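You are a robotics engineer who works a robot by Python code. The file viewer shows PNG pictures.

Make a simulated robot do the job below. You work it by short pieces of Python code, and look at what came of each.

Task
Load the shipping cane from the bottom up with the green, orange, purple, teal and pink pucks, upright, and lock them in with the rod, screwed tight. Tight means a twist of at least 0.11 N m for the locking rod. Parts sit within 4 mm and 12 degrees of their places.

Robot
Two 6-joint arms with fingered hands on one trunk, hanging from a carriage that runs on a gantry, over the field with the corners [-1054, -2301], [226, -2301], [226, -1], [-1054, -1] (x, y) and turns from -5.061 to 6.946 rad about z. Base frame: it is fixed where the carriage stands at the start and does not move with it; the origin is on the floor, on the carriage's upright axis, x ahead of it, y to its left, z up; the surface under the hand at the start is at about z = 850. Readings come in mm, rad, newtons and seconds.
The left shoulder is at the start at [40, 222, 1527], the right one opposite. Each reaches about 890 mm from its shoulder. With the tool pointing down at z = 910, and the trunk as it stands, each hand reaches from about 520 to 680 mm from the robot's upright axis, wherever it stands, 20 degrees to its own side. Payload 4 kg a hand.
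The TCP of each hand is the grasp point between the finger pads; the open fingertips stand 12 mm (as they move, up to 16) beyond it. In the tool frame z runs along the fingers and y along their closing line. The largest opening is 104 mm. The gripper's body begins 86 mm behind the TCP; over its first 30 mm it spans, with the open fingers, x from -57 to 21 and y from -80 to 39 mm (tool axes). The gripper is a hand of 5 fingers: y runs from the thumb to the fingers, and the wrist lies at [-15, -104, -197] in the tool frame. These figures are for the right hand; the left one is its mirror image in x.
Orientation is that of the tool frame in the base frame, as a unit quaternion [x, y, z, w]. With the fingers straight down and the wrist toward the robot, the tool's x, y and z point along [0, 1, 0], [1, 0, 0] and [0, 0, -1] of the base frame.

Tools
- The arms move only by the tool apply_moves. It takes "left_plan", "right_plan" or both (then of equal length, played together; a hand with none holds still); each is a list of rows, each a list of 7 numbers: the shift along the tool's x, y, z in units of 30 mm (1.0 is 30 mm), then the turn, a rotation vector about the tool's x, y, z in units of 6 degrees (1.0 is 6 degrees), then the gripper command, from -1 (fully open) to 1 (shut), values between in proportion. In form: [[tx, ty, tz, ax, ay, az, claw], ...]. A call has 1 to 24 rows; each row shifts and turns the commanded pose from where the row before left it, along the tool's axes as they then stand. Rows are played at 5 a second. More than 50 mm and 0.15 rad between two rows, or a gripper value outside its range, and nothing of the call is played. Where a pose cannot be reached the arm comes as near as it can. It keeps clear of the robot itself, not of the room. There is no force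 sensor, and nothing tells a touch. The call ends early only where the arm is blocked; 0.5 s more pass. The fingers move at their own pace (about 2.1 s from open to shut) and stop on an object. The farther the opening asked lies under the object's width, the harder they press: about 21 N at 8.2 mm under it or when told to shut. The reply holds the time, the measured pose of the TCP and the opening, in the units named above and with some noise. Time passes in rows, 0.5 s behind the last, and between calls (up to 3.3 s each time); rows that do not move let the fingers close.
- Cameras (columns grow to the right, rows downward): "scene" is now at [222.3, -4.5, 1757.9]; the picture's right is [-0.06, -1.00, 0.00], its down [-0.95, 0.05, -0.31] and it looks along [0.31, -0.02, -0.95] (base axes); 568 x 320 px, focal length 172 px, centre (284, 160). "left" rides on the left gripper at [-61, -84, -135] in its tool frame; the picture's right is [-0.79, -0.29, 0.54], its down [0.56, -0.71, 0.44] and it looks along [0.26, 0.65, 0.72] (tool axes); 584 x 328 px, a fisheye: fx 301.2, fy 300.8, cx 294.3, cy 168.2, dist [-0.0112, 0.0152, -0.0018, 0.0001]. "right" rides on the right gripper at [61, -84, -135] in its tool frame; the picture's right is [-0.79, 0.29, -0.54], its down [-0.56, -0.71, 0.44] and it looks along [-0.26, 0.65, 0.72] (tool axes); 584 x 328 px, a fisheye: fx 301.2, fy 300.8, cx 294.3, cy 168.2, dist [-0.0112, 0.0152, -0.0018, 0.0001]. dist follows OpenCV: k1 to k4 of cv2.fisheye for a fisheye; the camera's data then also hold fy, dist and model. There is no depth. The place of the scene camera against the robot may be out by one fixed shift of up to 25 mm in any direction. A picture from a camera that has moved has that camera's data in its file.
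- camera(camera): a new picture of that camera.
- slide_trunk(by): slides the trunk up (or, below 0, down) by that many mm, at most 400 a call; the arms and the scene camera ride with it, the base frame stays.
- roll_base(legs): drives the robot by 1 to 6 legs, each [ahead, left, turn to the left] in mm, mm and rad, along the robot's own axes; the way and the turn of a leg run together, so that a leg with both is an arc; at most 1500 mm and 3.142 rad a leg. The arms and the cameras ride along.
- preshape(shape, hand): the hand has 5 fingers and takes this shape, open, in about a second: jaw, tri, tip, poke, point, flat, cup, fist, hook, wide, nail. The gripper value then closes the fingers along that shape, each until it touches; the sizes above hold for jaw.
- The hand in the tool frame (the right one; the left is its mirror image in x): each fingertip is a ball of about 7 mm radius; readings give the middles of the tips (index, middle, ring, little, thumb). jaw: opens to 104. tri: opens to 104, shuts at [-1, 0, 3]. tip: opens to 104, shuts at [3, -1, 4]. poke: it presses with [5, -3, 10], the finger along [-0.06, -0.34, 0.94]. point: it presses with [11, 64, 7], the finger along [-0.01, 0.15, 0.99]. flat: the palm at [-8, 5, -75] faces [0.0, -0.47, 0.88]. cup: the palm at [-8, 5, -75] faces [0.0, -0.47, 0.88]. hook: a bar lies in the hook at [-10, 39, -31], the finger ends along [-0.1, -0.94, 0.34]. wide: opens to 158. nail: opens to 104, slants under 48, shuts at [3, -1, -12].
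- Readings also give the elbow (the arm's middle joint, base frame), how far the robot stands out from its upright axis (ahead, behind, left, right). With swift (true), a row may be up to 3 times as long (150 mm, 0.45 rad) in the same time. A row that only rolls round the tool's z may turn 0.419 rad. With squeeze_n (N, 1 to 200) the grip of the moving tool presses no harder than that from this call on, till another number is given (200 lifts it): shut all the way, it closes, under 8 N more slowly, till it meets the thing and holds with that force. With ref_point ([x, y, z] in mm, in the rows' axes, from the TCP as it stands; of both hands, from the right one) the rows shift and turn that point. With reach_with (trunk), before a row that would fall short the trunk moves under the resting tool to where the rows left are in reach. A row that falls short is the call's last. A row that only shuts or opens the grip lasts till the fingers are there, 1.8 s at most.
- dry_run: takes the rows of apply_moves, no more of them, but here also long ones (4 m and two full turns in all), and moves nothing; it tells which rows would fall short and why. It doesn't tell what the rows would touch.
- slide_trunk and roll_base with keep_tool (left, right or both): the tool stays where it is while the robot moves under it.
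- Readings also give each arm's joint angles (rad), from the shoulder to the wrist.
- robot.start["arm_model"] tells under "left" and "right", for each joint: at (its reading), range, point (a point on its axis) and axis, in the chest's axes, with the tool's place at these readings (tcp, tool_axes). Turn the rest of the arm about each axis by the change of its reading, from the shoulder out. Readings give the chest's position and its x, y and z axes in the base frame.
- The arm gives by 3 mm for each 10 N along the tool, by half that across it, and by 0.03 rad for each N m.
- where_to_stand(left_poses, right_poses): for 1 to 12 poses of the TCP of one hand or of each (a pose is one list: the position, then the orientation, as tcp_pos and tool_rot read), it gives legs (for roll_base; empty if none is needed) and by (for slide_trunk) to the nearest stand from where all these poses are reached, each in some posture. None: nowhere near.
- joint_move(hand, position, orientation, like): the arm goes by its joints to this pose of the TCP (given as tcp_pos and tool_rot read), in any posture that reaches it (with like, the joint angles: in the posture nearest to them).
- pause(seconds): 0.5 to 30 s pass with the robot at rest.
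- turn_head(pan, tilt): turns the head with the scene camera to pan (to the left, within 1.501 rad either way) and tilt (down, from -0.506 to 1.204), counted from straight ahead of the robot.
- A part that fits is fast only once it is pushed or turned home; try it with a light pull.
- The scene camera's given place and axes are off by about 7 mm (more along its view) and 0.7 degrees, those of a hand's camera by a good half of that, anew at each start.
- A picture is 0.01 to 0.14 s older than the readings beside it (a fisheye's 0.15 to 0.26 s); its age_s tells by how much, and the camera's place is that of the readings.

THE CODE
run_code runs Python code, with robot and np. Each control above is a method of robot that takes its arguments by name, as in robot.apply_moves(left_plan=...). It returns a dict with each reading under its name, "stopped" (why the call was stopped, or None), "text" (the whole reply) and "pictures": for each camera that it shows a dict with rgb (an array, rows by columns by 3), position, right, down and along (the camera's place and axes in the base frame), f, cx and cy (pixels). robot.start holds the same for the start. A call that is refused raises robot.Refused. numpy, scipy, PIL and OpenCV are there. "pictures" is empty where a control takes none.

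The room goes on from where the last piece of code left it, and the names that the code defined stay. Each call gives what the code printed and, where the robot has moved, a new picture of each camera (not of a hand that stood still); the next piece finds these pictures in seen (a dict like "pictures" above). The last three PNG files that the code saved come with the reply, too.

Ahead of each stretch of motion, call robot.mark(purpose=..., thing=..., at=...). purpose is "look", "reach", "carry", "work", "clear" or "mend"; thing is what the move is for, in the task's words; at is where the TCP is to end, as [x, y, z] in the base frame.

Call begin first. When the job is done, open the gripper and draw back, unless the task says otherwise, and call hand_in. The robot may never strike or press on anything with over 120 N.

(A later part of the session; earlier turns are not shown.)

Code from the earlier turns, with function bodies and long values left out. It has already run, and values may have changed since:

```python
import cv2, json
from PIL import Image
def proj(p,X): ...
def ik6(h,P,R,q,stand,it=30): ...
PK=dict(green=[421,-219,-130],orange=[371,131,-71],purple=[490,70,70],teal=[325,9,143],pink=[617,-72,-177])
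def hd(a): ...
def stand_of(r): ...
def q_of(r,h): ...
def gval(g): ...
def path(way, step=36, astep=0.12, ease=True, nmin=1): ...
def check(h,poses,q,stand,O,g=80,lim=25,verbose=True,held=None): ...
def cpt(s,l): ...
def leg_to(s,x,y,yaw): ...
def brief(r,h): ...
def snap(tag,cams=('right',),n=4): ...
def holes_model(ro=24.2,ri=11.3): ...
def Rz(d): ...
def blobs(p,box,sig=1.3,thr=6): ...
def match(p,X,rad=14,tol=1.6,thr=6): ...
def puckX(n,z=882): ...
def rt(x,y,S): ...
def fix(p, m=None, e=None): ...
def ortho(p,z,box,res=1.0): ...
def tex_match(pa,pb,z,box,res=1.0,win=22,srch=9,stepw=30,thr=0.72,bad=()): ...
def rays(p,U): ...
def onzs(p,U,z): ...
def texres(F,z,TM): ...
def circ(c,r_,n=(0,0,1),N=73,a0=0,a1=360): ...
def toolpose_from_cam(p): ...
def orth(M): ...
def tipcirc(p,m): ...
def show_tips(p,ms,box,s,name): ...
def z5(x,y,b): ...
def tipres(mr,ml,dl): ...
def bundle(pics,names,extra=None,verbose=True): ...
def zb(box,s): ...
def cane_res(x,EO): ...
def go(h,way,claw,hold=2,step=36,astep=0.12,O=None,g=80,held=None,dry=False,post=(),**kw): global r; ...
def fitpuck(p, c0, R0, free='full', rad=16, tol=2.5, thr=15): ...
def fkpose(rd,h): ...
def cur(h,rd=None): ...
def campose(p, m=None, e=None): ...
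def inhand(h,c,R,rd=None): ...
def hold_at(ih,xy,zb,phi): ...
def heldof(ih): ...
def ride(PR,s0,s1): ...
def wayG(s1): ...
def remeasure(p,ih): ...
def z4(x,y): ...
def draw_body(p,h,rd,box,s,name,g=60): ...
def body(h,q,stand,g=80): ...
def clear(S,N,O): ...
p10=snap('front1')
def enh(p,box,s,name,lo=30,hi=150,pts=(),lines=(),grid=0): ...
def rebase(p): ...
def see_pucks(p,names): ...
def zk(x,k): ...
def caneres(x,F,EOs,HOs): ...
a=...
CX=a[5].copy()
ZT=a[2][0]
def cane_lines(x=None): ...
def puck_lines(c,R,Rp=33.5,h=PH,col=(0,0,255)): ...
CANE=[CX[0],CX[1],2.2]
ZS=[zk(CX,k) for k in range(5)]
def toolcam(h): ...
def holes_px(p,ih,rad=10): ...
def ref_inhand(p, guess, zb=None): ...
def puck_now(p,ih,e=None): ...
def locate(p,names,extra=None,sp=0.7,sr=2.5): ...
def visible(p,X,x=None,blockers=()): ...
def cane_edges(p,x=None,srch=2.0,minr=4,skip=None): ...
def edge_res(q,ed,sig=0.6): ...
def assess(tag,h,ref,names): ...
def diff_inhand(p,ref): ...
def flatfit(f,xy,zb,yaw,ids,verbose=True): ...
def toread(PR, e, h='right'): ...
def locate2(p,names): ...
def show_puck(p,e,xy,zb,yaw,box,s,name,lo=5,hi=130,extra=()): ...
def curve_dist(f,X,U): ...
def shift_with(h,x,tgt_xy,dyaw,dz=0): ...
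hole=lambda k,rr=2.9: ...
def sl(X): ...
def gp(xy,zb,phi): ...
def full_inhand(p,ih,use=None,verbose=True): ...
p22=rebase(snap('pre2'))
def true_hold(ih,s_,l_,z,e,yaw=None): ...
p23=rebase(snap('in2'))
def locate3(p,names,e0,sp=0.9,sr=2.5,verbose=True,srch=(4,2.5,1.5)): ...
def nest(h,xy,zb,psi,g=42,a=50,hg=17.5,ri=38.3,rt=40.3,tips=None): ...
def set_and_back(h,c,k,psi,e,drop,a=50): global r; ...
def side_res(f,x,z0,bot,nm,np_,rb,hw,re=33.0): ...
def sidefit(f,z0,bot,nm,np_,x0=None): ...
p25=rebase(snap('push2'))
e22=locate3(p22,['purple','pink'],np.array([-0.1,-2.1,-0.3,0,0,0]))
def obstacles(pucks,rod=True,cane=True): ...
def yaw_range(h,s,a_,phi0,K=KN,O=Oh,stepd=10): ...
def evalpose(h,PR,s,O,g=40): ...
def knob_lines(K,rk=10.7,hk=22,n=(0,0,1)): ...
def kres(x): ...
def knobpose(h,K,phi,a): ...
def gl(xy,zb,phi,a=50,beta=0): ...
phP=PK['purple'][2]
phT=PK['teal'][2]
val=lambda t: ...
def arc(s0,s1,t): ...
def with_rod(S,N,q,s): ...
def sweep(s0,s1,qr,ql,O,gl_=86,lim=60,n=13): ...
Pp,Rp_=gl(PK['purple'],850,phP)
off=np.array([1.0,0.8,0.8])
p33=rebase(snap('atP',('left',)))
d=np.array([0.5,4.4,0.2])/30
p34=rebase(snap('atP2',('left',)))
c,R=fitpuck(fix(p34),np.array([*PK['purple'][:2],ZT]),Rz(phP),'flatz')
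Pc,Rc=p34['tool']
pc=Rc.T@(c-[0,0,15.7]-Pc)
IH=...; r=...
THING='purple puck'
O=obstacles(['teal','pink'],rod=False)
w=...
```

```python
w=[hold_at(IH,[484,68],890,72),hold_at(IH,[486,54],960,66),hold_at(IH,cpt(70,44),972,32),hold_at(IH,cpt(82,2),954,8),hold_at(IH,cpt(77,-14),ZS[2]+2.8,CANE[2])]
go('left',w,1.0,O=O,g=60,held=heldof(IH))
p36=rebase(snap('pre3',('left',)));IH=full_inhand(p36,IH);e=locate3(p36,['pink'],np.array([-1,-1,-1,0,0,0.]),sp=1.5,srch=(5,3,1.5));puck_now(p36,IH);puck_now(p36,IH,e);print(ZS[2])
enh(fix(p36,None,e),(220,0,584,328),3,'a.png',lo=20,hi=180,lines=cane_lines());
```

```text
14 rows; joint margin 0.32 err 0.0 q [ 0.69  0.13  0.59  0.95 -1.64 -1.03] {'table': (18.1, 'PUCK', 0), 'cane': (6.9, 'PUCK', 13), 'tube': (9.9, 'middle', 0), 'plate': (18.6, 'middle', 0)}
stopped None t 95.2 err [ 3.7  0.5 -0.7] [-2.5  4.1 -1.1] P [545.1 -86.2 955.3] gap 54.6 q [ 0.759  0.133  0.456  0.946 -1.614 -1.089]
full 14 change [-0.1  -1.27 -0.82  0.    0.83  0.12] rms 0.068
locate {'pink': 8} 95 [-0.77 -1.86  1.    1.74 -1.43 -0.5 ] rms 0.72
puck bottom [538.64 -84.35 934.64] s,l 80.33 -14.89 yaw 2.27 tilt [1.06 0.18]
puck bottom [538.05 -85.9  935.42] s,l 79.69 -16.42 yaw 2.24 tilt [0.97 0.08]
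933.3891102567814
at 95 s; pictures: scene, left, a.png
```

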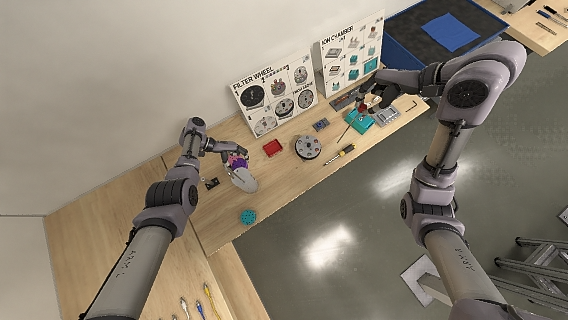

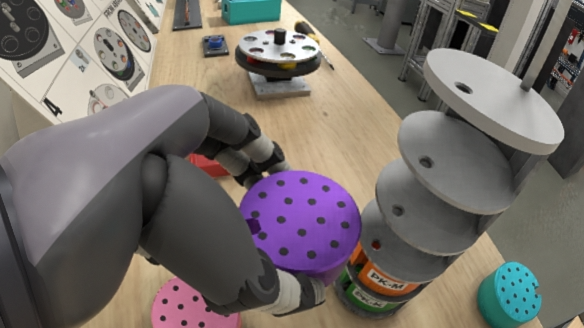

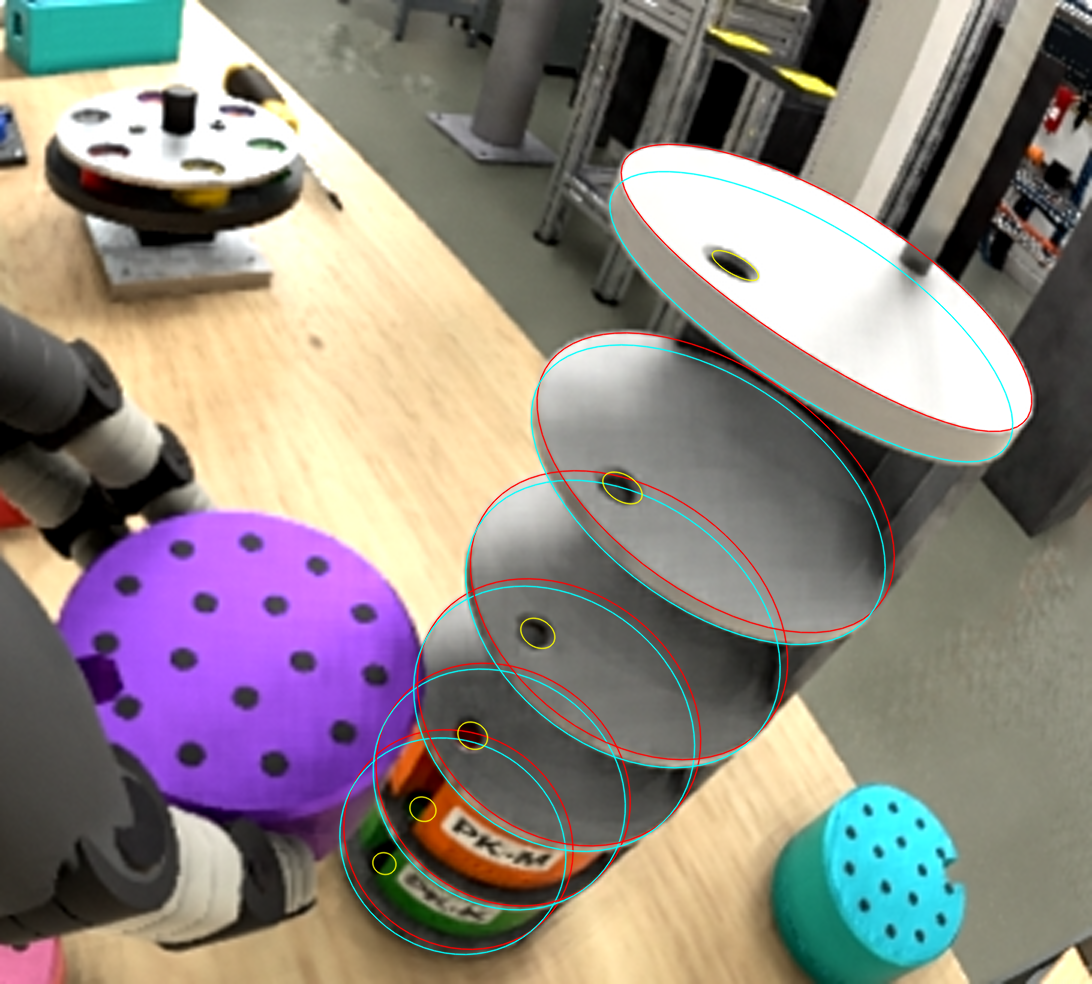

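```python
for names in (['pink','teal'],['teal'],[]):
    e=locate3(p36,names,np.array([-0.8,-1.8,0.3,0,0,0.]),sp=1.5,srch=(3,2,1.5));puck_now(p36,IH,e)
e_=locate(p36,['pink','teal'],sp=1.5);puck_now(p36,IH,e_)
e=locate3(p36,['pink','teal'],np.array([-0.8,-1.8,0.3,0,0,0.]),sp=1.5,srch=(3,2,1.5))
f=fix(p36,None,e);ed=cane_edges(f,srch=2)
for k in range(6):
    print(k,[(int(x[2]),int(x[1]),round(float((proj(f,x[3])[0]-x[4])@x[5]),1)) for x in ed if x[0]==k])
enh(f,(360,60,500,270),6,'a.png',lo=20,hi=230);
```

```text
locate {'pink': 8, 'teal': 16} 100 [-0.15 -1.68  1.21  1.32  1.54 -1.05] rms 0.7
puck bottom [538.15 -85.76 935.82] s,l 79.79 -16.28 yaw 2.21 tilt [1.14 0.1 ]
locate {'teal': 16} 99 [-0.44 -1.8   1.    3.86  1.42  0.63] rms 0.7
puck bottom [538.02 -85.54 935.39] s,l 79.66 -16.06 yaw 2.31 tilt [ 1.14 -0.04]
locate {} 106 [-0.98 -1.92  2.04  5.41 -6.09  0.01] rms 0.74
puck bottom [538.66 -85.38 935.95] s,l 80.31 -15.93 yaw 2.28 tilt [ 0.71 -0.13]
locate {'pink': 8, 'teal': 16} [-0.48 -1.06  1.47 -0.97  0.49 -0.61] rms 0.49
puck bottom [538.03 -85.54 936.21] s,l 79.67 -16.06 yaw 2.23 tilt [1.08 0.23]
locate {'pink': 8, 'teal': 16} 100 [-0.15 -1.68  1.21  1.32  1.54 -1.05] rms 0.7
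0 [(107, 0, 0.5)]
1 [(-19, 1, 0.7), (58, 1, -1.7), (65, 1, -1.5), (72, 1, -1.2), (79, 1, 0.9), (93, 1, 0.5), (107, 0, 0.6)]
2 [(-68, 0, 0.4), (-61, 0, 0.2), (-54, 0, 0.2), (-12, 1, 1.8), (51, 1, 1.3), (72, 1, 1.1), (79, 1, 0.6), (93, 1, -0.2), (107, 0, 0.6)]
3 [(-54, 0, 0.4), (-40, 1, 0.3), (-33, 1, 0.0), (-26, 1, -0.1), (-19, 1, -0.3), (-12, 1, -0.6), (-5, 1, -0.4), (2, 1, -0.9), (9, 1, -0.6), (16, 1, -0.6), (23, 1, -0.4), (30, 1, -0.5), (37, 1, -0.5), (44, 1, -0.5), (51, 1, -0.4), (58, 1, -0.1), (65, 1, -0.1), (72, 1, 0.0), (79, 1, 0.2), (93, 1, -0.7), (107, 0, 0.7)]
4 [(-103, 0, 1.3), (-96, 0, 1.1), (-89, 0, 1.0), (-82, 0, 0.9), (-75, 0, 0.9), (-68, 0, 0.9), (-61, 0, 0.6), (-54, 0, 0.3), (-40, 1, 0.1), (-33, 1, -0.1), (-26, 1, -0.7), (-19, 1, -0.6), (-12, 1, -0.6), (-5, 1, -0.8), (2, 1, -0.8), (9, 1, -0.8), (16, 1, -0.9), (23, 1, -0.8), (30, 1, -0.8), (37, 1, -0.8), (44, 1, -0.6), (51, 1, -0.6), (58, 1, -0.4), (65, 1, -0.5), (72, 1, -0.1), (79, 1, -0.1), (86, 1, 0.1), (93, 1, 0.2), (107, 0, 0.8)]
5 [(-110, 0, 0.7), (-103, 0, 0.8), (-96, 0, 0.9), (-89, 0, 0.7), (-82, 0, 0.9), (-75, 0, 0.9), (-68, 0, 0.8), (-61, 0, 1.0), (-54, 0, 0.7), (-40, 1, 0.5), (-33, 1, 0.5), (-26, 1, 0.7), (-19, 1, 0.5), (-12, 1, 0.6), (-5, 1, 0.6), (2, 1, 0.5), (9, 1, 0.6), (16, 1, 0.6), (23, 1, 0.6), (30, 1, 0.4), (37, 1, 0.5), (44, 1, 0.6), (51, 1, 0.5), (58, 1, 0.5), (65, 1, 0.5), (72, 1, 0.7), (79, 1, 0.5), (86, 1, 0.6), (93, 1, 0.8), (107, 0, 1.1)]
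at 95 s; pictures: a.png
```

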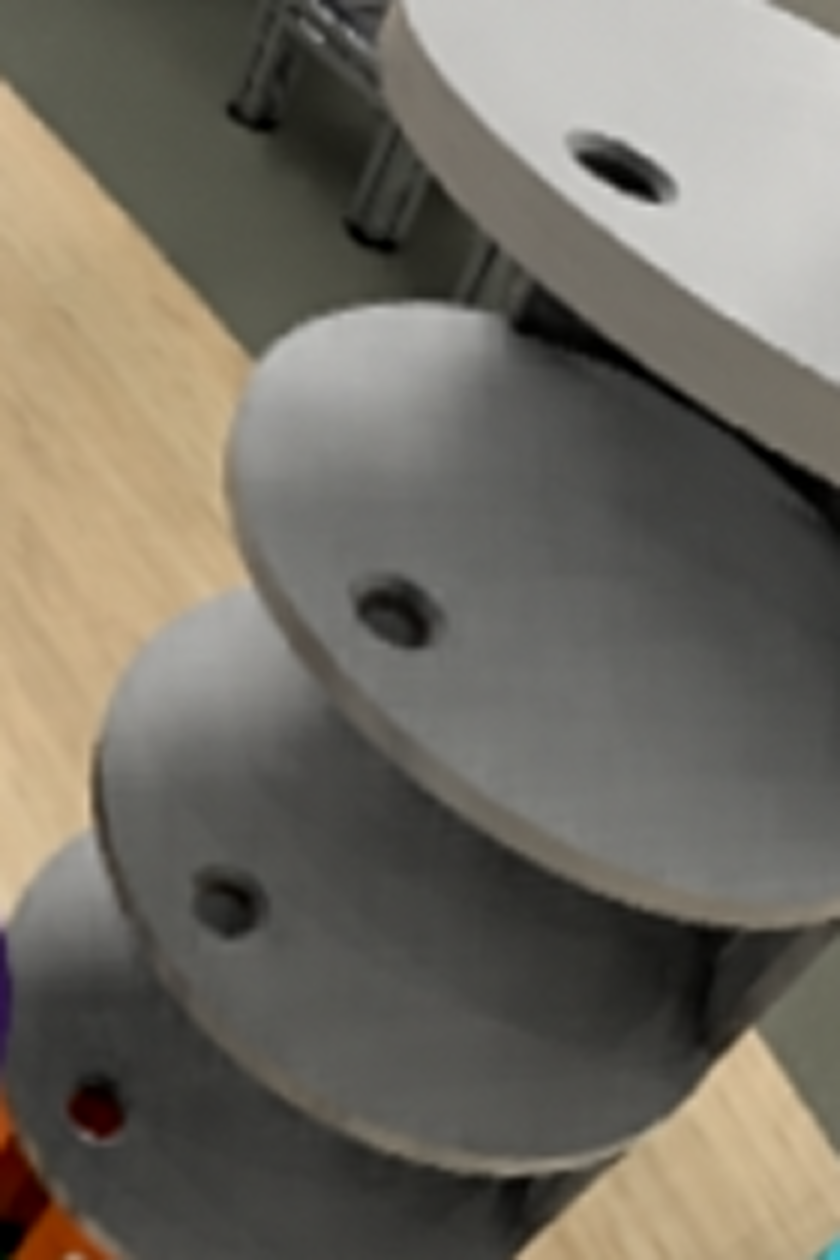

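```python
go('left',[true_hold(IH,73,-14,ZS[2]+1.8,e),true_hold(IH,22.5,-8,ZS[2]+1.8,e)],1.0,step=7.5)
p37=rebase(snap('in3',('left',)));e=locate3(p37,['teal','pink'],e,sp=1.5,srch=(5,3,1.5));c,Rp=puck_now(p37,IH,e)
enh(fix(p37,None,e),(220,0,584,328),3,'a.png',lo=20,hi=200,lines=cane_lines());
```

```text
stopped None t 97.4 err [-0.6  2.2  0.1] [4.6 1.  0.9] P [486.2 -77.7 954.8] gap 54.6 q [ 0.38   0.119  1.129  0.984 -1.738 -0.827]
locate {'teal': 14, 'pink': 9} 69 [-0.91 -1.13  0.25  4.58 -1.04 -1.03] rms 0.73
puck bottom [479.43 -76.46 934.13] s,l 21.47 -4.74 yaw 2.2 tilt [-0.01 -0.51]
at 97 s; pictures: scene, left, a.png
```

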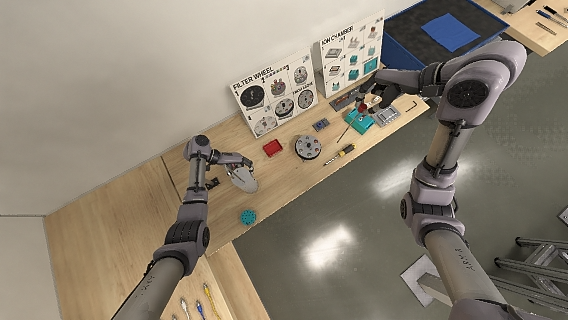

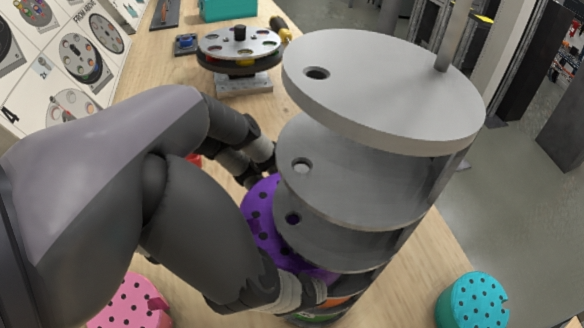

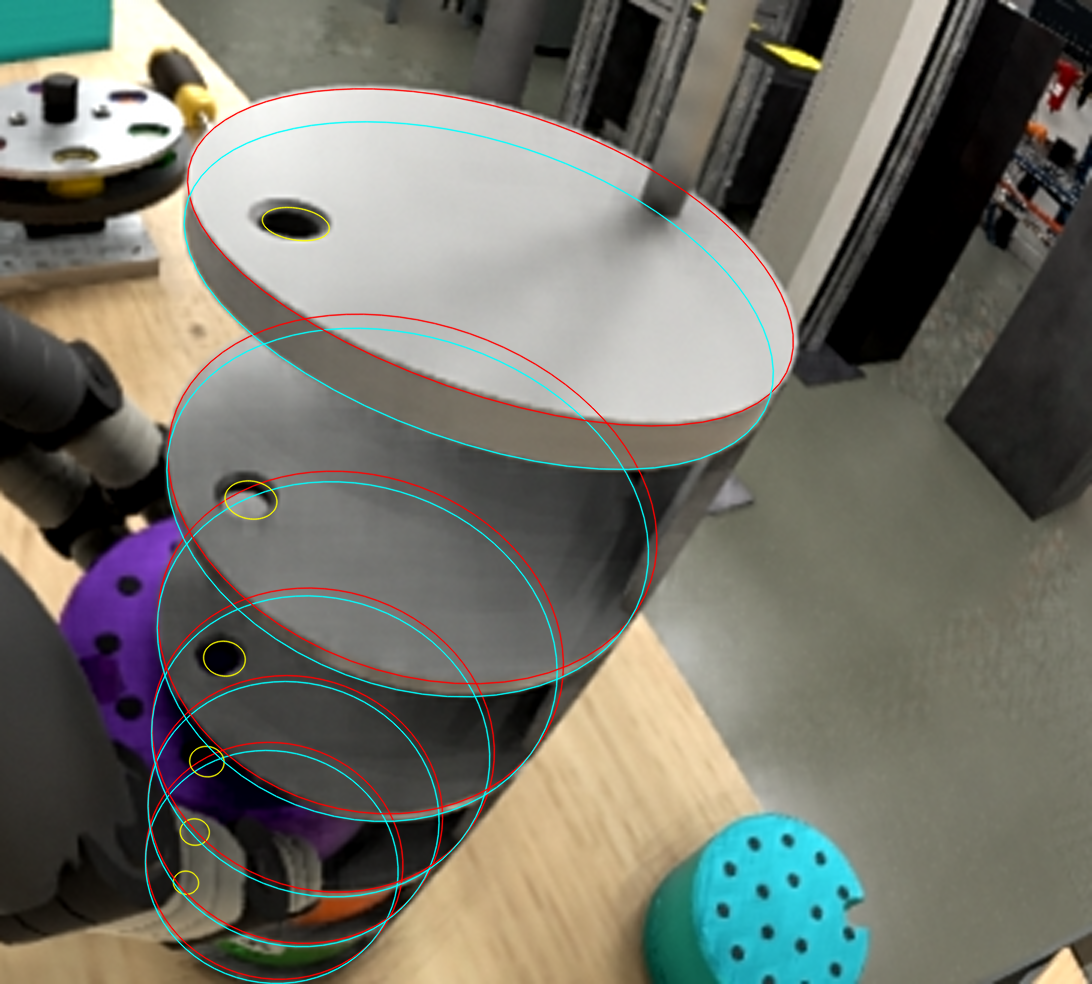

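```python
psi=CANE[2]-6
set_and_back('left',c,2,psi,e,0.7)
p38=rebase(snap('back3',('left',)));print(r['left_fingertips']);e=locate3(p38,['teal','pink'],e,sp=1.5,srch=(5,3,1.5))
pk=flatfit(fix(p38,None,e),c[:2],ZS[2],2.2,[0,9,10])
show_puck(p38,e,pk[:2],ZS[2],pk[2],(265,140,405,300),6,'a.png',hi=170)
```

```text
None t 99.2 left [487.1, -78.5, 955.9] [0.941, -0.002, -0.339, -0.008] gap 77.1 q [0.384, 0.117, 0.0, 1.124, 0.981, -1.737, -0.827] stand [  34.     -17.    1499.7     -0.508]
stopped None t 102.0 err [-0.1 -0.9  0.3] [ 3.6 -1.2 -1.7] P [516.  -81.  953.2] gap 42.6 q [ 0.56   0.119  0.826  0.951 -1.726 -0.981]
[[-7.5, 27.1, 2.8], [10.0, 27.8, 3.9], [25.4, -7.1, -56.2], [41.4, -9.8, -61.3], [0.1, -28.8, 2.4]]
locate {'teal': 16, 'pink': 11} 86 [-0.47 -0.92  0.61  3.39 -1.07  0.07] rms 0.7
puck [479.11 -77.72   2.67] s,l 21.1 -5.98 rms 0.29
at 102 s; pictures: scene, left, a.png
```

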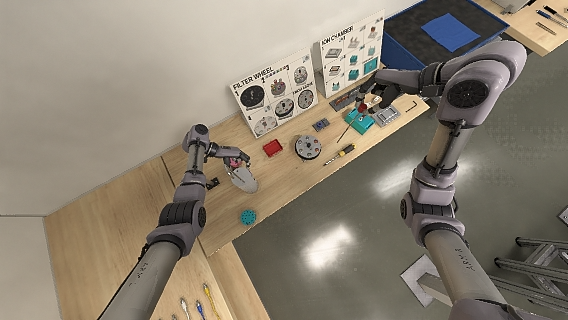

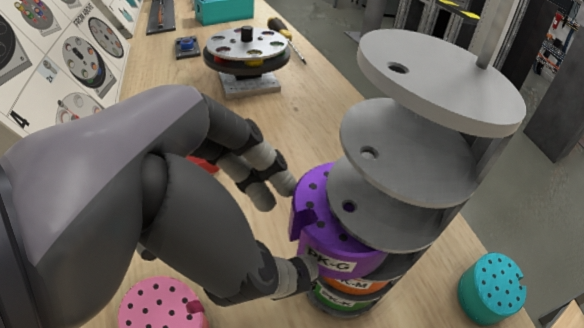

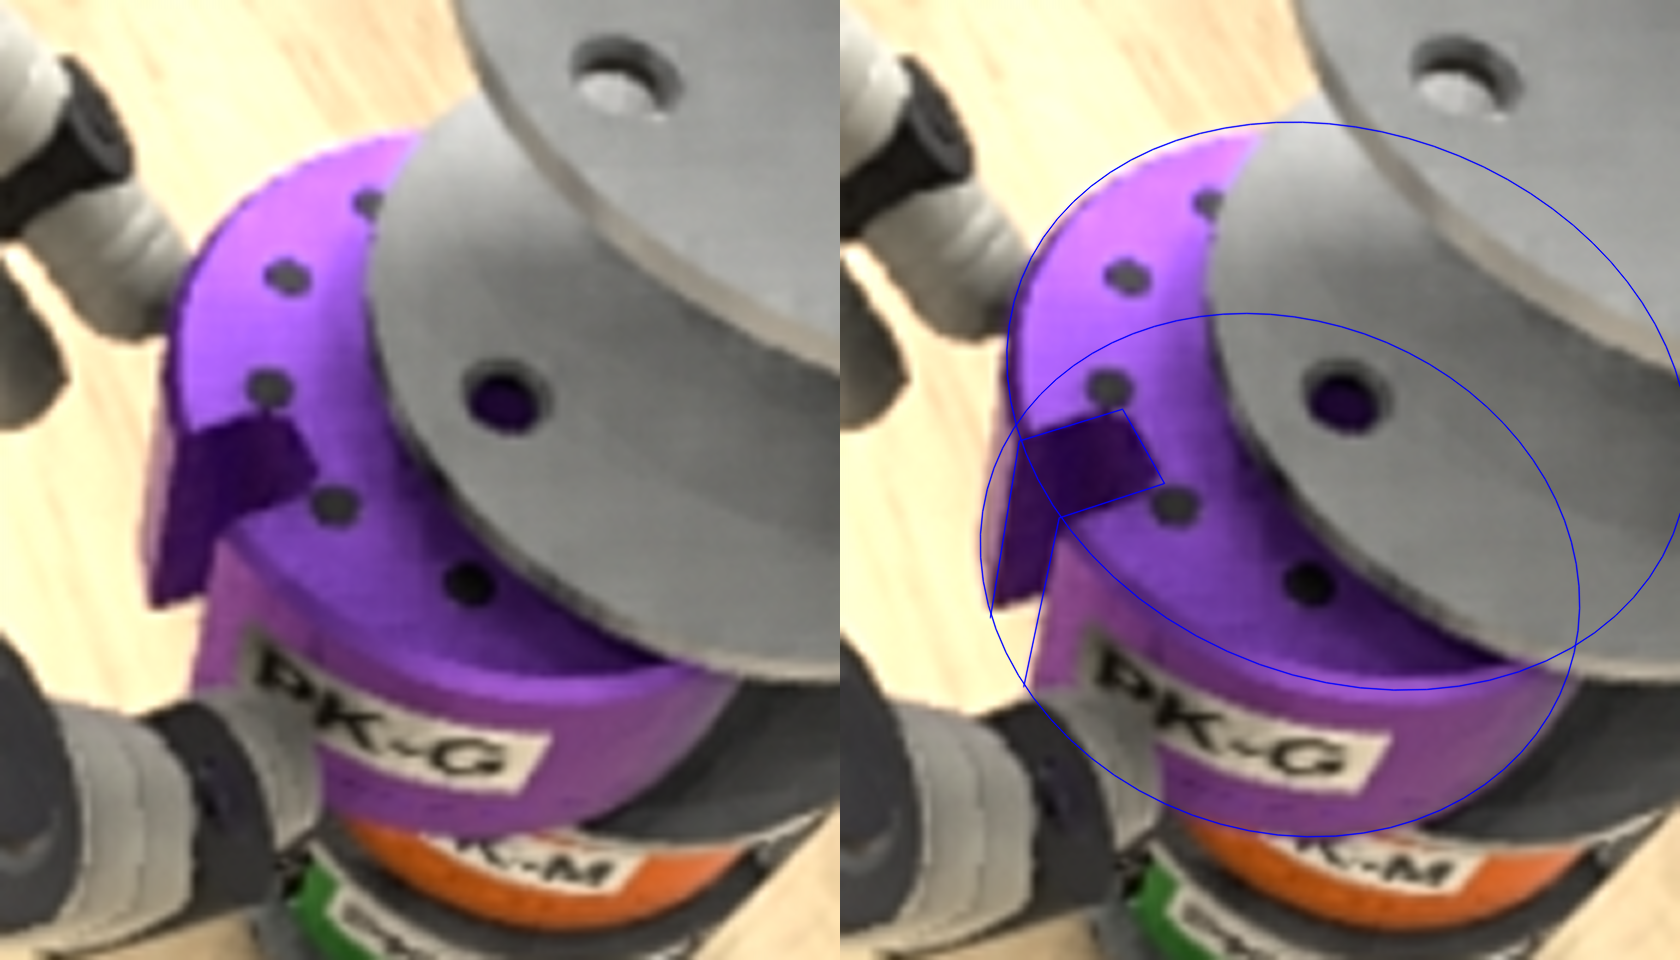

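```python
n0=toread(nest('left',pk[:2],ZS[2],psi),e);n1=toread(nest('left',cpt(1.2,0.0),ZS[2],psi),e)
print(cur('left')[0],n0[0],n1[0])
go('left',[n0,n1],gval(42),step=5)
p39=rebase(snap('push3',('left',)));print(r['left_fingertips']);e=locate3(p39,['teal','pink'],e,sp=1.5,srch=(5,3,1.5))
show_puck(p39,e,cpt(0,0),ZS[2],CANE[2],(270,160,390,300),7,'a.png',extra=[hole(2)])
```

```text
[515.994 -80.961 953.246] [511.375 -81.32  952.576] [491.265 -76.103 952.576]
stopped None t 103.8 err [-0.2  0.4 -0.7] [-3.6  1.8 -1.7] P [491.  -75.7 951.9] gap 41.5 q [ 0.44   0.117  1.019  0.977 -1.759 -0.913]
[[-8.8, 27.8, 4.2], [10.0, 27.8, 3.9], [25.8, -6.5, -55.8], [41.4, -9.8, -61.3], [0.1, -29.0, 3.6]]
locate {'teal': 16, 'pink': 9} 80 [-0.59 -1.87  0.44  4.64  0.37 -0.98] rms 0.69
at 104 s; pictures: scene, left, a.png
```

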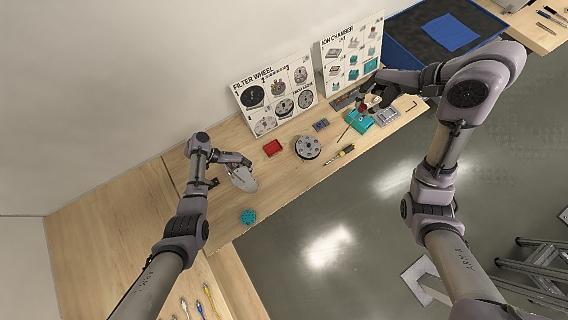

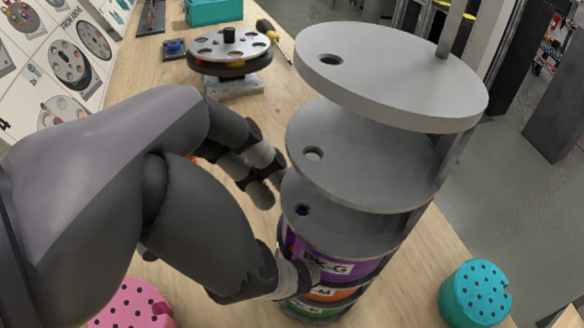

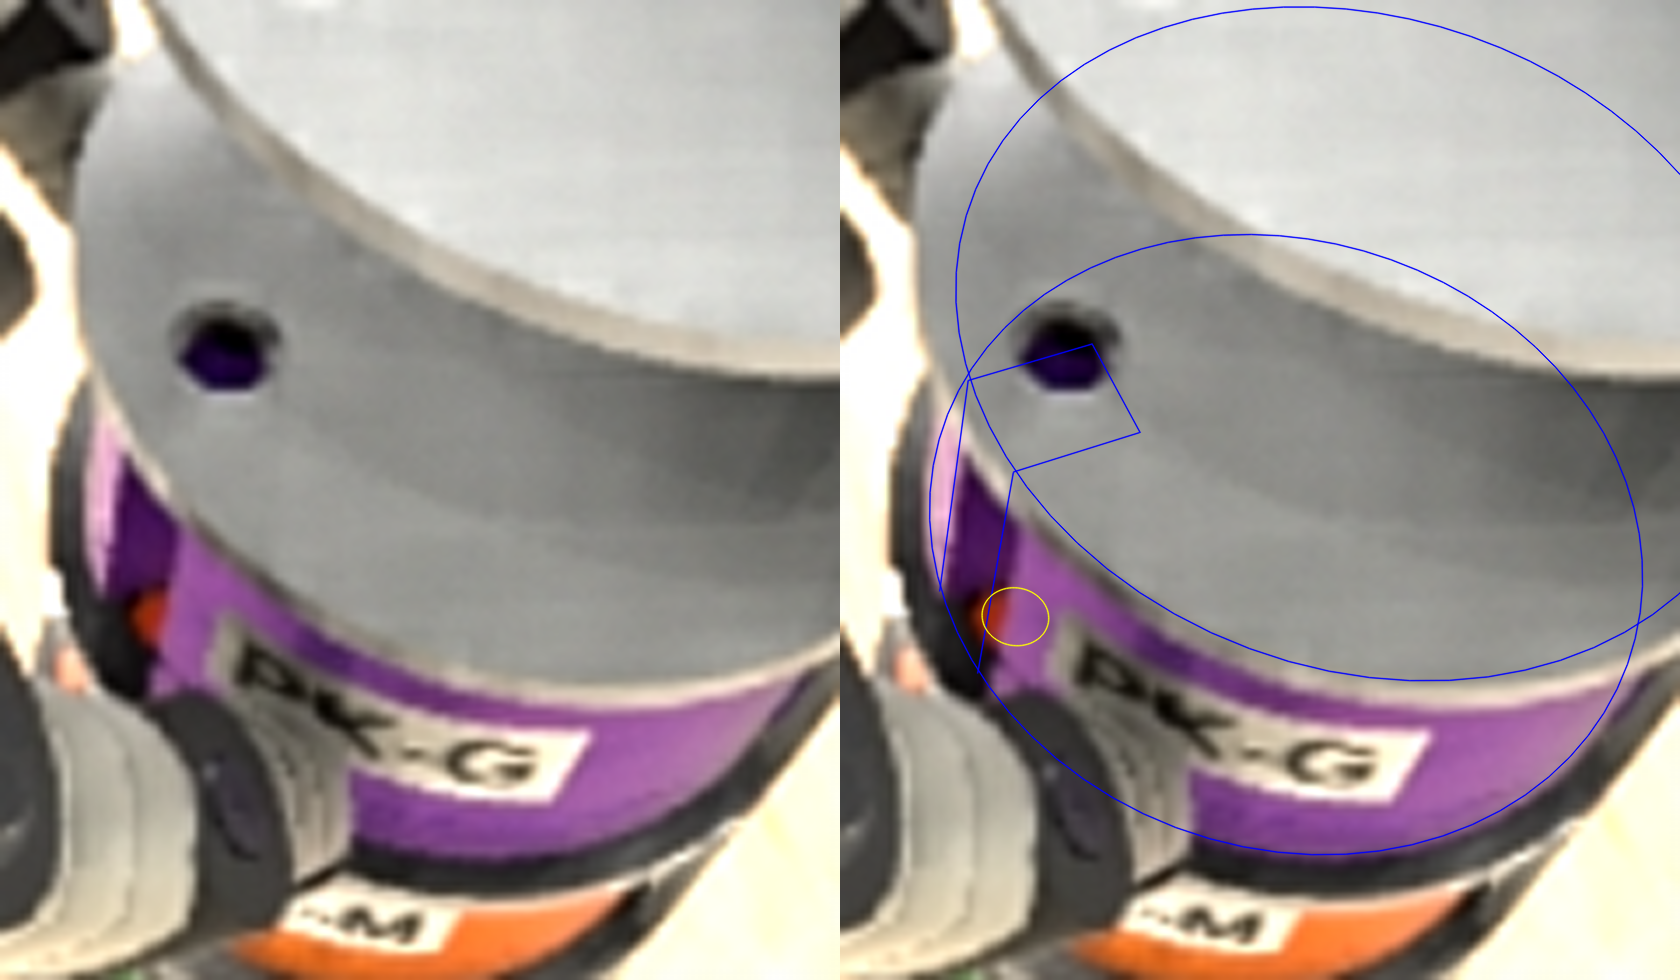

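```python
Z=zb((265,140),6);e38=locate3(p38,['teal','pink'],np.array([-0.5,-0.9,0.6,0,0,0]),sp=1.5,srch=(3,1.5))
print('check on the earlier view');sidefit(fix(p38,None,e38),ZS[2],Z([(330,812),(420,833),(500,836),(600,815),(690,755),(735,690),(141,540)]),Z([(176,460),(155,590)]),Z([(216,560),(195,670)]),list(pk))
Z=zb((270,160),7);f=fix(p39,None,e)
x=sidefit(f,ZS[2],Z([(360,838),(450,856),(540,853),(640,826),(730,765),(800,680),(84,490),(88,550)]),Z([(121,470),(107,580)]),Z([(178,545),(152,680)]))
print('far wall foot',sl(onzs(f,Z([(110,600),(160,585)]),ZS[2]+0.2)));PURPLE=x.copy()
```

```text
locate {'teal': 16, 'pink': 11} 86 [-0.47 -0.91  0.61  3.36 -1.05  0.07] rms 0.7
check on the earlier view
puck s,l [20.62 -5.63] yaw rel -1.63 notch off the hole, sideways -6.41 res [-0.7  0.4  0.6  0.2 -0.2 -0.7 -0.2  0.2  0.1  0.1 -0.3]
puck s,l [-0.22  0.23] yaw rel 0.63 notch off the hole, sideways 0.54 res [ 0.1  0.2  0.3  0.1  0.1 -1.6 -0.8 -0.5  0.1 -0.1  0.   0. ]
far wall foot [[32.55 -3.32]
 [27.86 -3.23]]
at 104 s; pictures: none, as the robot has not moved
```

```python
def patch(p,e,k,half=9,res=0.075,lo=None,hi=None):
    f=fix(p,None,e);ss=np.arange(27.8+half,27.8-half,-res);ll=np.arange(half,-half,-res);S_,L_=np.meshgrid(ss,ll,indexing='ij')
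    X=np.array([*CANE[:2],zk(CX,k)])+S_[...,None]*hd(CANE[2])+L_[...,None]*hd(CANE[2]+90)
    U=proj(f,X.reshape(-1,3)).reshape(*S_.shape,2).astype(np.float32);im=cv2.remap(p['rgbf'].astype(np.float32),U[...,0],U[...,1],cv2.INTER_CUBIC)
    im=np.ascontiguousarray((255*(im.clip(0,255)/np.percentile(im,99)).clip(0,1)**0.8).astype(np.uint8));c=im.shape[0]//2
    cv2.circle(im,(c,c),int(4/res),(255,255,0),1);cv2.drawMarker(im,(c,c),(0,255,255),cv2.MARKER_CROSS,12,1);return im
e37=locate3(p37,['teal','pink'],np.array([-0.9,-1.1,0.3,0,0,0]),sp=1.5);e25=locate3(p25,[],np.array([-0.9,-0.6,-0.3,0,0,0]));e23=locate3(p23,[],np.array([-1.4,-1,-0.9,0,0,0]))
rowsI=[np.hstack([patch(p,e_,k) for k in ks]) for p,e_,ks in ((p39,e,(5,4,3,2)),(p37,e37,(5,4,3,2)),(p25,e25,(4,3,2,1)),(p22,e22,(4,3,2,1)),(p10,a[4][-1],(3,2,1,0)))]
Image.fromarray(np.vstack(rowsI)).save('a.png')
```

```text
locate {'teal': 14, 'pink': 9} 69 [-0.92 -1.13  0.24  4.58 -1.04 -1.03] rms 0.73
locate {} 68 [-0.69 -0.66  0.11 -4.68 -2.4  -0.06] rms 0.64
locate {} 57 [-1.45 -0.97 -0.96 -1.13 -1.    0.01] rms 0.4
at 104 s; pictures: a.png
```

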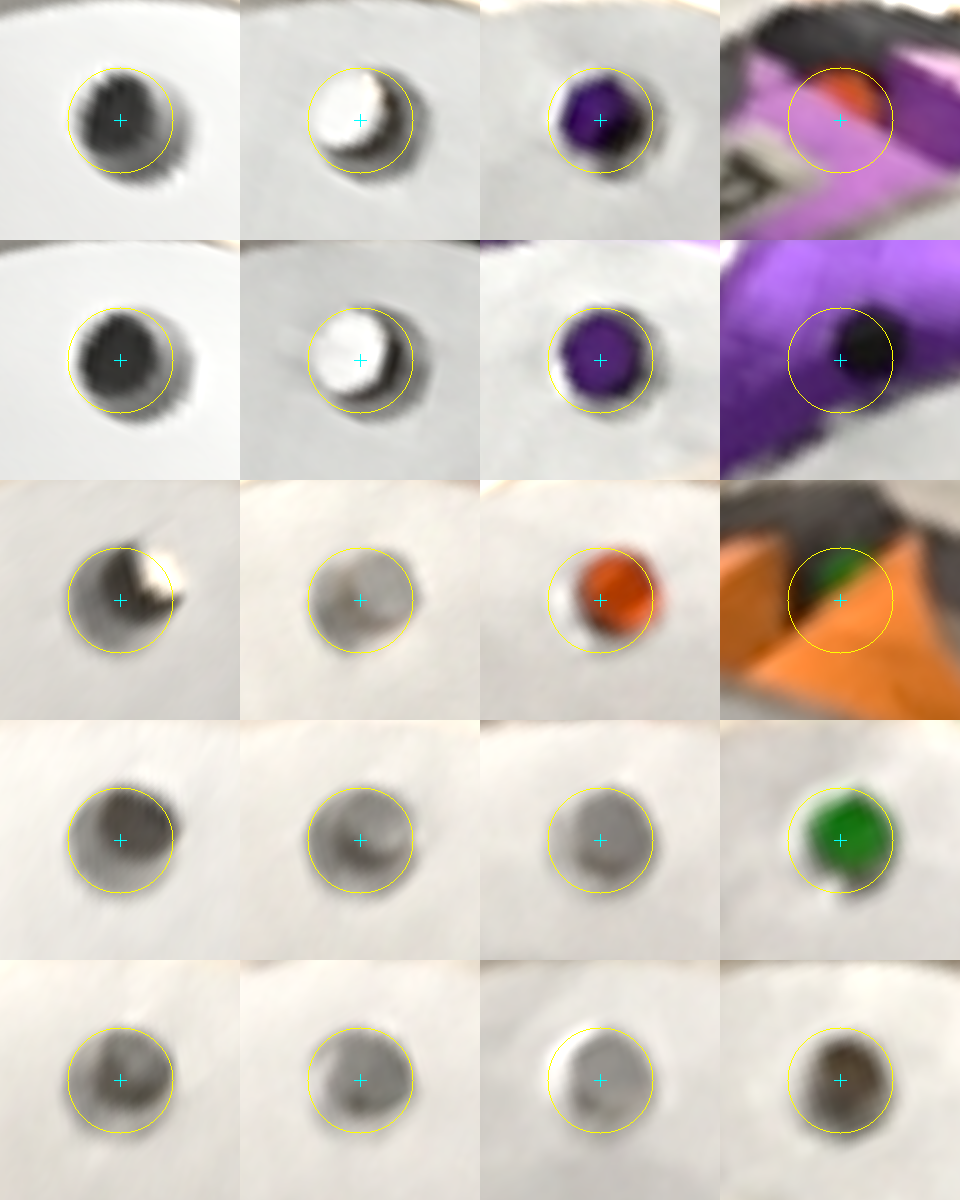

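```python
O=obstacles(['teal','pink'],rod=False);sL=stand_of(r);P,R=cur('left')
for sT in ([-100,-230,sL[2],-0.25],[-110,-215,sL[2],-0.33]):
    hovT=gl(np.array(PK['teal'][:2])+[0,0],975,phT-8);pre=ride(hovT,sT,sL);print(pre[0])
    w=[(P+hd(psi)*14+[0,0,2],R),(P+hd(psi)*38+[0,0,28],R),gl(cpt(88,60),985,45),pre]
    ql=check('left',path([cur('left')]+w),q_of(r,'left'),sL,O,g=70,lim=40)
    sweep(sL,sT,q_of(r,'right'),ql,O)
    check('left',path([hovT,gl(PK['teal'],895,phT),gl(PK['teal'],850,phT)]),ql,sT,O,g=82,lim=40)
```

```text
[506.566 107.264 994.598]
22 rows; joint margin 0.23 err 0.0 q [-0.57  0.08  1.91 -0.67 -0.64  1.92] {'cane': (14.1, 'index', 0), 'tube': (25.4, 'middle', 17)}
sweep {('left', 'tube'): (50.5, 'index', 0.0)} y max -17.0
5 rows; joint margin 0.31 err 0.0 q [-0.41  0.07  1.33 -1.28 -0.49  2.7 ] {'table': (3.5, 'middle', 4), 'teal': (4.1, 'ring', 4)}
[502.313 128.091 994.598]
23 rows; joint margin 0.22 err 0.0 q [-0.6   0.1   1.91 -0.73 -0.68  2.06] {'cane': (13.9, 'index', 0), 'tube': (26.6, 'middle', 17)}
sweep {} y max -17.0
5 rows; joint margin 0.26 err 0.0 q [-0.43  0.07  1.34 -1.27 -0.55  2.74] {'table': (3.5, 'middle', 4), 'teal': (4.1, 'ring', 4)}
at 104 s; pictures: none, as the robot has not moved
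```

```python
sT=[-100,-230,sL[2],-0.25];hovT=gl(PK['teal'],975,phT-8);pre=ride(hovT,sT,sL)
w=[(P+hd(psi)*14+[0,0,2],R),(P+hd(psi)*38+[0,0,28],R),gl(cpt(88,60),985,45),pre]
ps=path([cur('left')]+w);q=q_of(r,'left');qs=[]
for PR in ps: q=ik6('left',*PR,q,sL)[0];qs.append(q)
qs=np.array(qs);print('q5 max',qs[:,4].max().round(2),'dq',np.abs(np.diff(qs,axis=0)).max().round(2))
robot.mark(purpose='clear',thing='purple puck',at=[float(v) for v in w[1][0]])
go('left',w[:2],gval(46),step=16,hold=1)
p40=rebase(snap('after3',('left',)))
THING='teal puck';Pt,Rt_=gl(PK['teal'],850,phT)
robot.mark(purpose='reach',thing=THING,at=[float(v) for v in Pt])
go('left',w[2:],lambda n:np.linspace(gval(50),gval(84),n),hold=0)
r=robot.roll_base(legs=[leg_to(stand_of(r),sT[0],sT[1],sT[3])]);brief(r,'left');print(r['text'].split('\n')[-1])
go('left',[(Pt+[0,0,80],Rt_),(Pt+[0,0,40],Rt_)],gval(84),O=O,g=84,step=28)
p41=rebase(snap('hovT',('left',)))
for fr in ('flat','flatz'): c,Rr=fitpuck(fix(p41),np.array([*PK['teal'][:2],ZT]),Rz(phT),fr)
e=locate3(p40,['teal','pink'],e,sp=1.5,srch=(5,3,1.5))
u=proj(fix(p40,None,e),[*cpt(28,0),925])[0].astype(int);box=(u[0]-25,u[1]-45,u[0]+60,min(328,u[1]+50))
show_puck(p40,e,PURPLE[:2],ZS[2],PURPLE[2],box,10,'a.png',lo=0,hi=130,extra=[hole(1),hole(2),hole(3)])
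```

```text
q5 max -0.56 dq 0.2
stopped None t 105.5 err [ 0.9 -0.7 -0.2] [-0.6  1.2  0.6] P [529.9 -79.  979.7] gap 44.4 q [ 0.572  0.14   0.888  0.984 -1.782 -0.927]
stopped None t 110.0 err [-1.7 -1.2  1.4] [-1.2 -1.8  6.7] P [504.9 106.1 996. ] gap 84.3 q [-0.569  0.066  1.915 -0.681 -0.641  1.925]
None t 112.1 left [325.2, 4.3, 995.5] [0.284, 0.896, -0.103, 0.326] gap 84.3 q [-0.567, 0.068, 0.0, 1.911, -0.679, -0.639, 1.923] stand [-100.7   -233.1   1500.1     -0.256]
head pan, tilt: [-0.056, 1.251]
5 rows; joint margin 0.44 err 0.0 q [-0.47  0.05  1.53 -1.08 -0.55  2.45] {'teal': (17.5, 'middle', 4)}
stopped None t 113.5 err [ 1.7 -2.7  3.2] [ 1.4 -2.2 -1.5] P [326.5   7.4 912.8] gap 84.3 q [-0.469  0.052  1.531 -1.079 -0.555  2.445]
flat 10 rms 0.13 c [329.16   8.59 882.82] yaw 152.88 tilt [0. 0.]
flatz 10 rms 0.11 c [328.84   8.33 883.53] yaw 152.84 tilt [0. 0.]
locate {'teal': 16, 'pink': 9} 92 [-0.83 -1.6   0.03  3.99  0.17 -0.53] rms 0.66
at 114 s; pictures: scene, right, left, a.png
```

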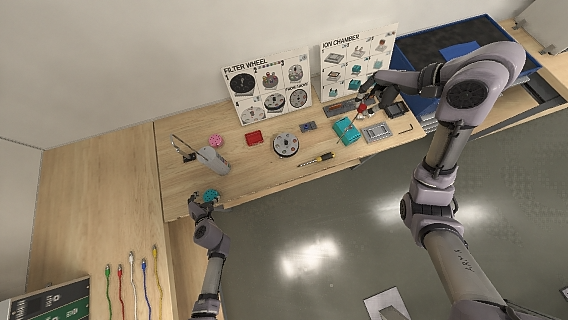

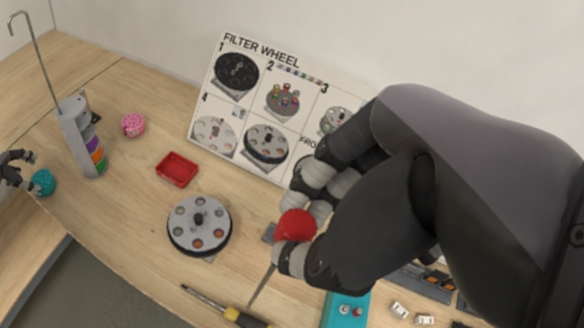

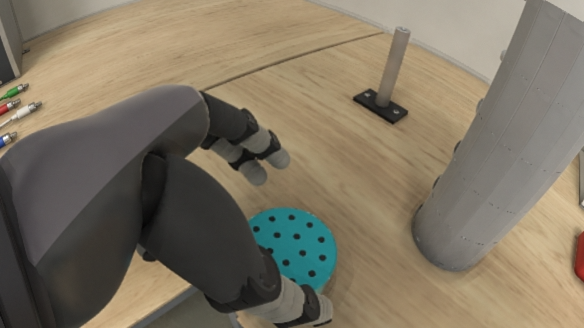

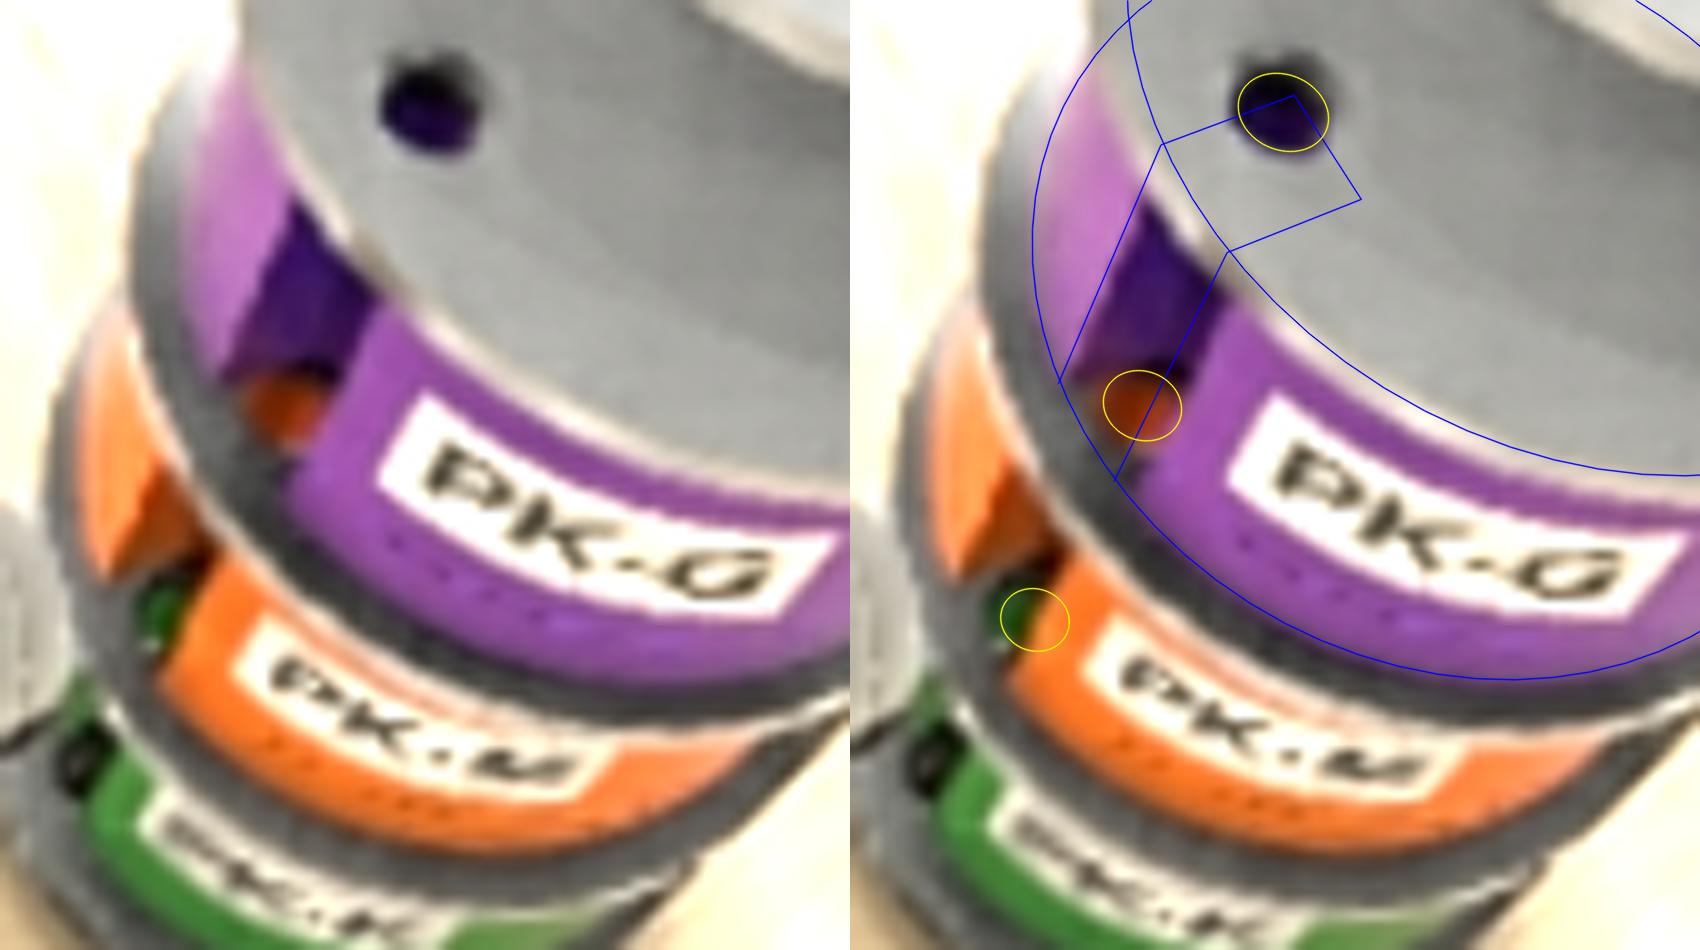

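```python
e40=e.copy();Z=zb(box,10);f=fix(p40,None,e40)
x=sidefit(f,ZS[2],Z([(183,280),(195,340),(330,545),(420,615),(540,668),(680,685),(800,675)]),Z([(290,215),(228,365)]),Z([(372,318),(298,475)]))
print('far foot',sl(onzs(f,Z([(225,382),(280,368),(330,355)]),ZS[2]+0.2)),'near corner',sl(onzs(f,Z([(288,492)]),ZS[2]+0.5)))
print('orange far foot',sl(onzs(f,Z([(110,580),(160,562)]),ZS[1]+0.2)),'near corner',sl(onzs(f,Z([(160,682)]),ZS[1]+0.5)))
Image.fromarray(np.hstack([patch(p40,e40,k,res=0.05) for k in (3,2,1)])).save('a.png')
Pt,Rt_=gl([329.0,8.5],850.5,152.9)
go('left',[(Pt+[0,0,20],Rt_),(Pt,Rt_)],gval(84),step=16)
p42=rebase(snap('atT',('left',)))
c,Rr=fitpuck(fix(p42),np.array([329,8.5,ZT]),Rz(phT),'flatz')
Pc,Rc=p42['tool'];pc=Rc.T@(c-[0,0,15.7]-Pc);print('puck centre in tool',pc,'want [-2.3,-1,4.9]')
```

```text
puck s,l [-0.65  0.82] yaw rel 1.02 notch off the hole, sideways 1.31 res [-0.5 -0.4  0.5  0.3  0.2  0.2 -0.8  0.  -0.3  0.4 -0.2]
far foot [[31.62 -3.49]
 [27.27 -2.99]
 [23.27 -2.53]] near corner [[31.64  6.33]]
orange far foot [[32.09 -5.61]
 [27.42 -5.51]] near corner [[32.46  4.49]]
stopped None t 114.9 err [-1.7  1.4 -1.8] [ 2.1 -2.2  0.5] P [322.9  12.1 868.3] gap 84.2 q [-0.421  0.086  1.323 -1.3   -0.487  2.737]
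flatz 14 rms 0.14 c [328.7    8.36 883.12] yaw 153.12 tilt [0. 0.]
puck centre in tool [-4.941 -0.951  5.137] want [-2.3,-1,4.9]
at 115 s; pictures: scene, left, a.png
```

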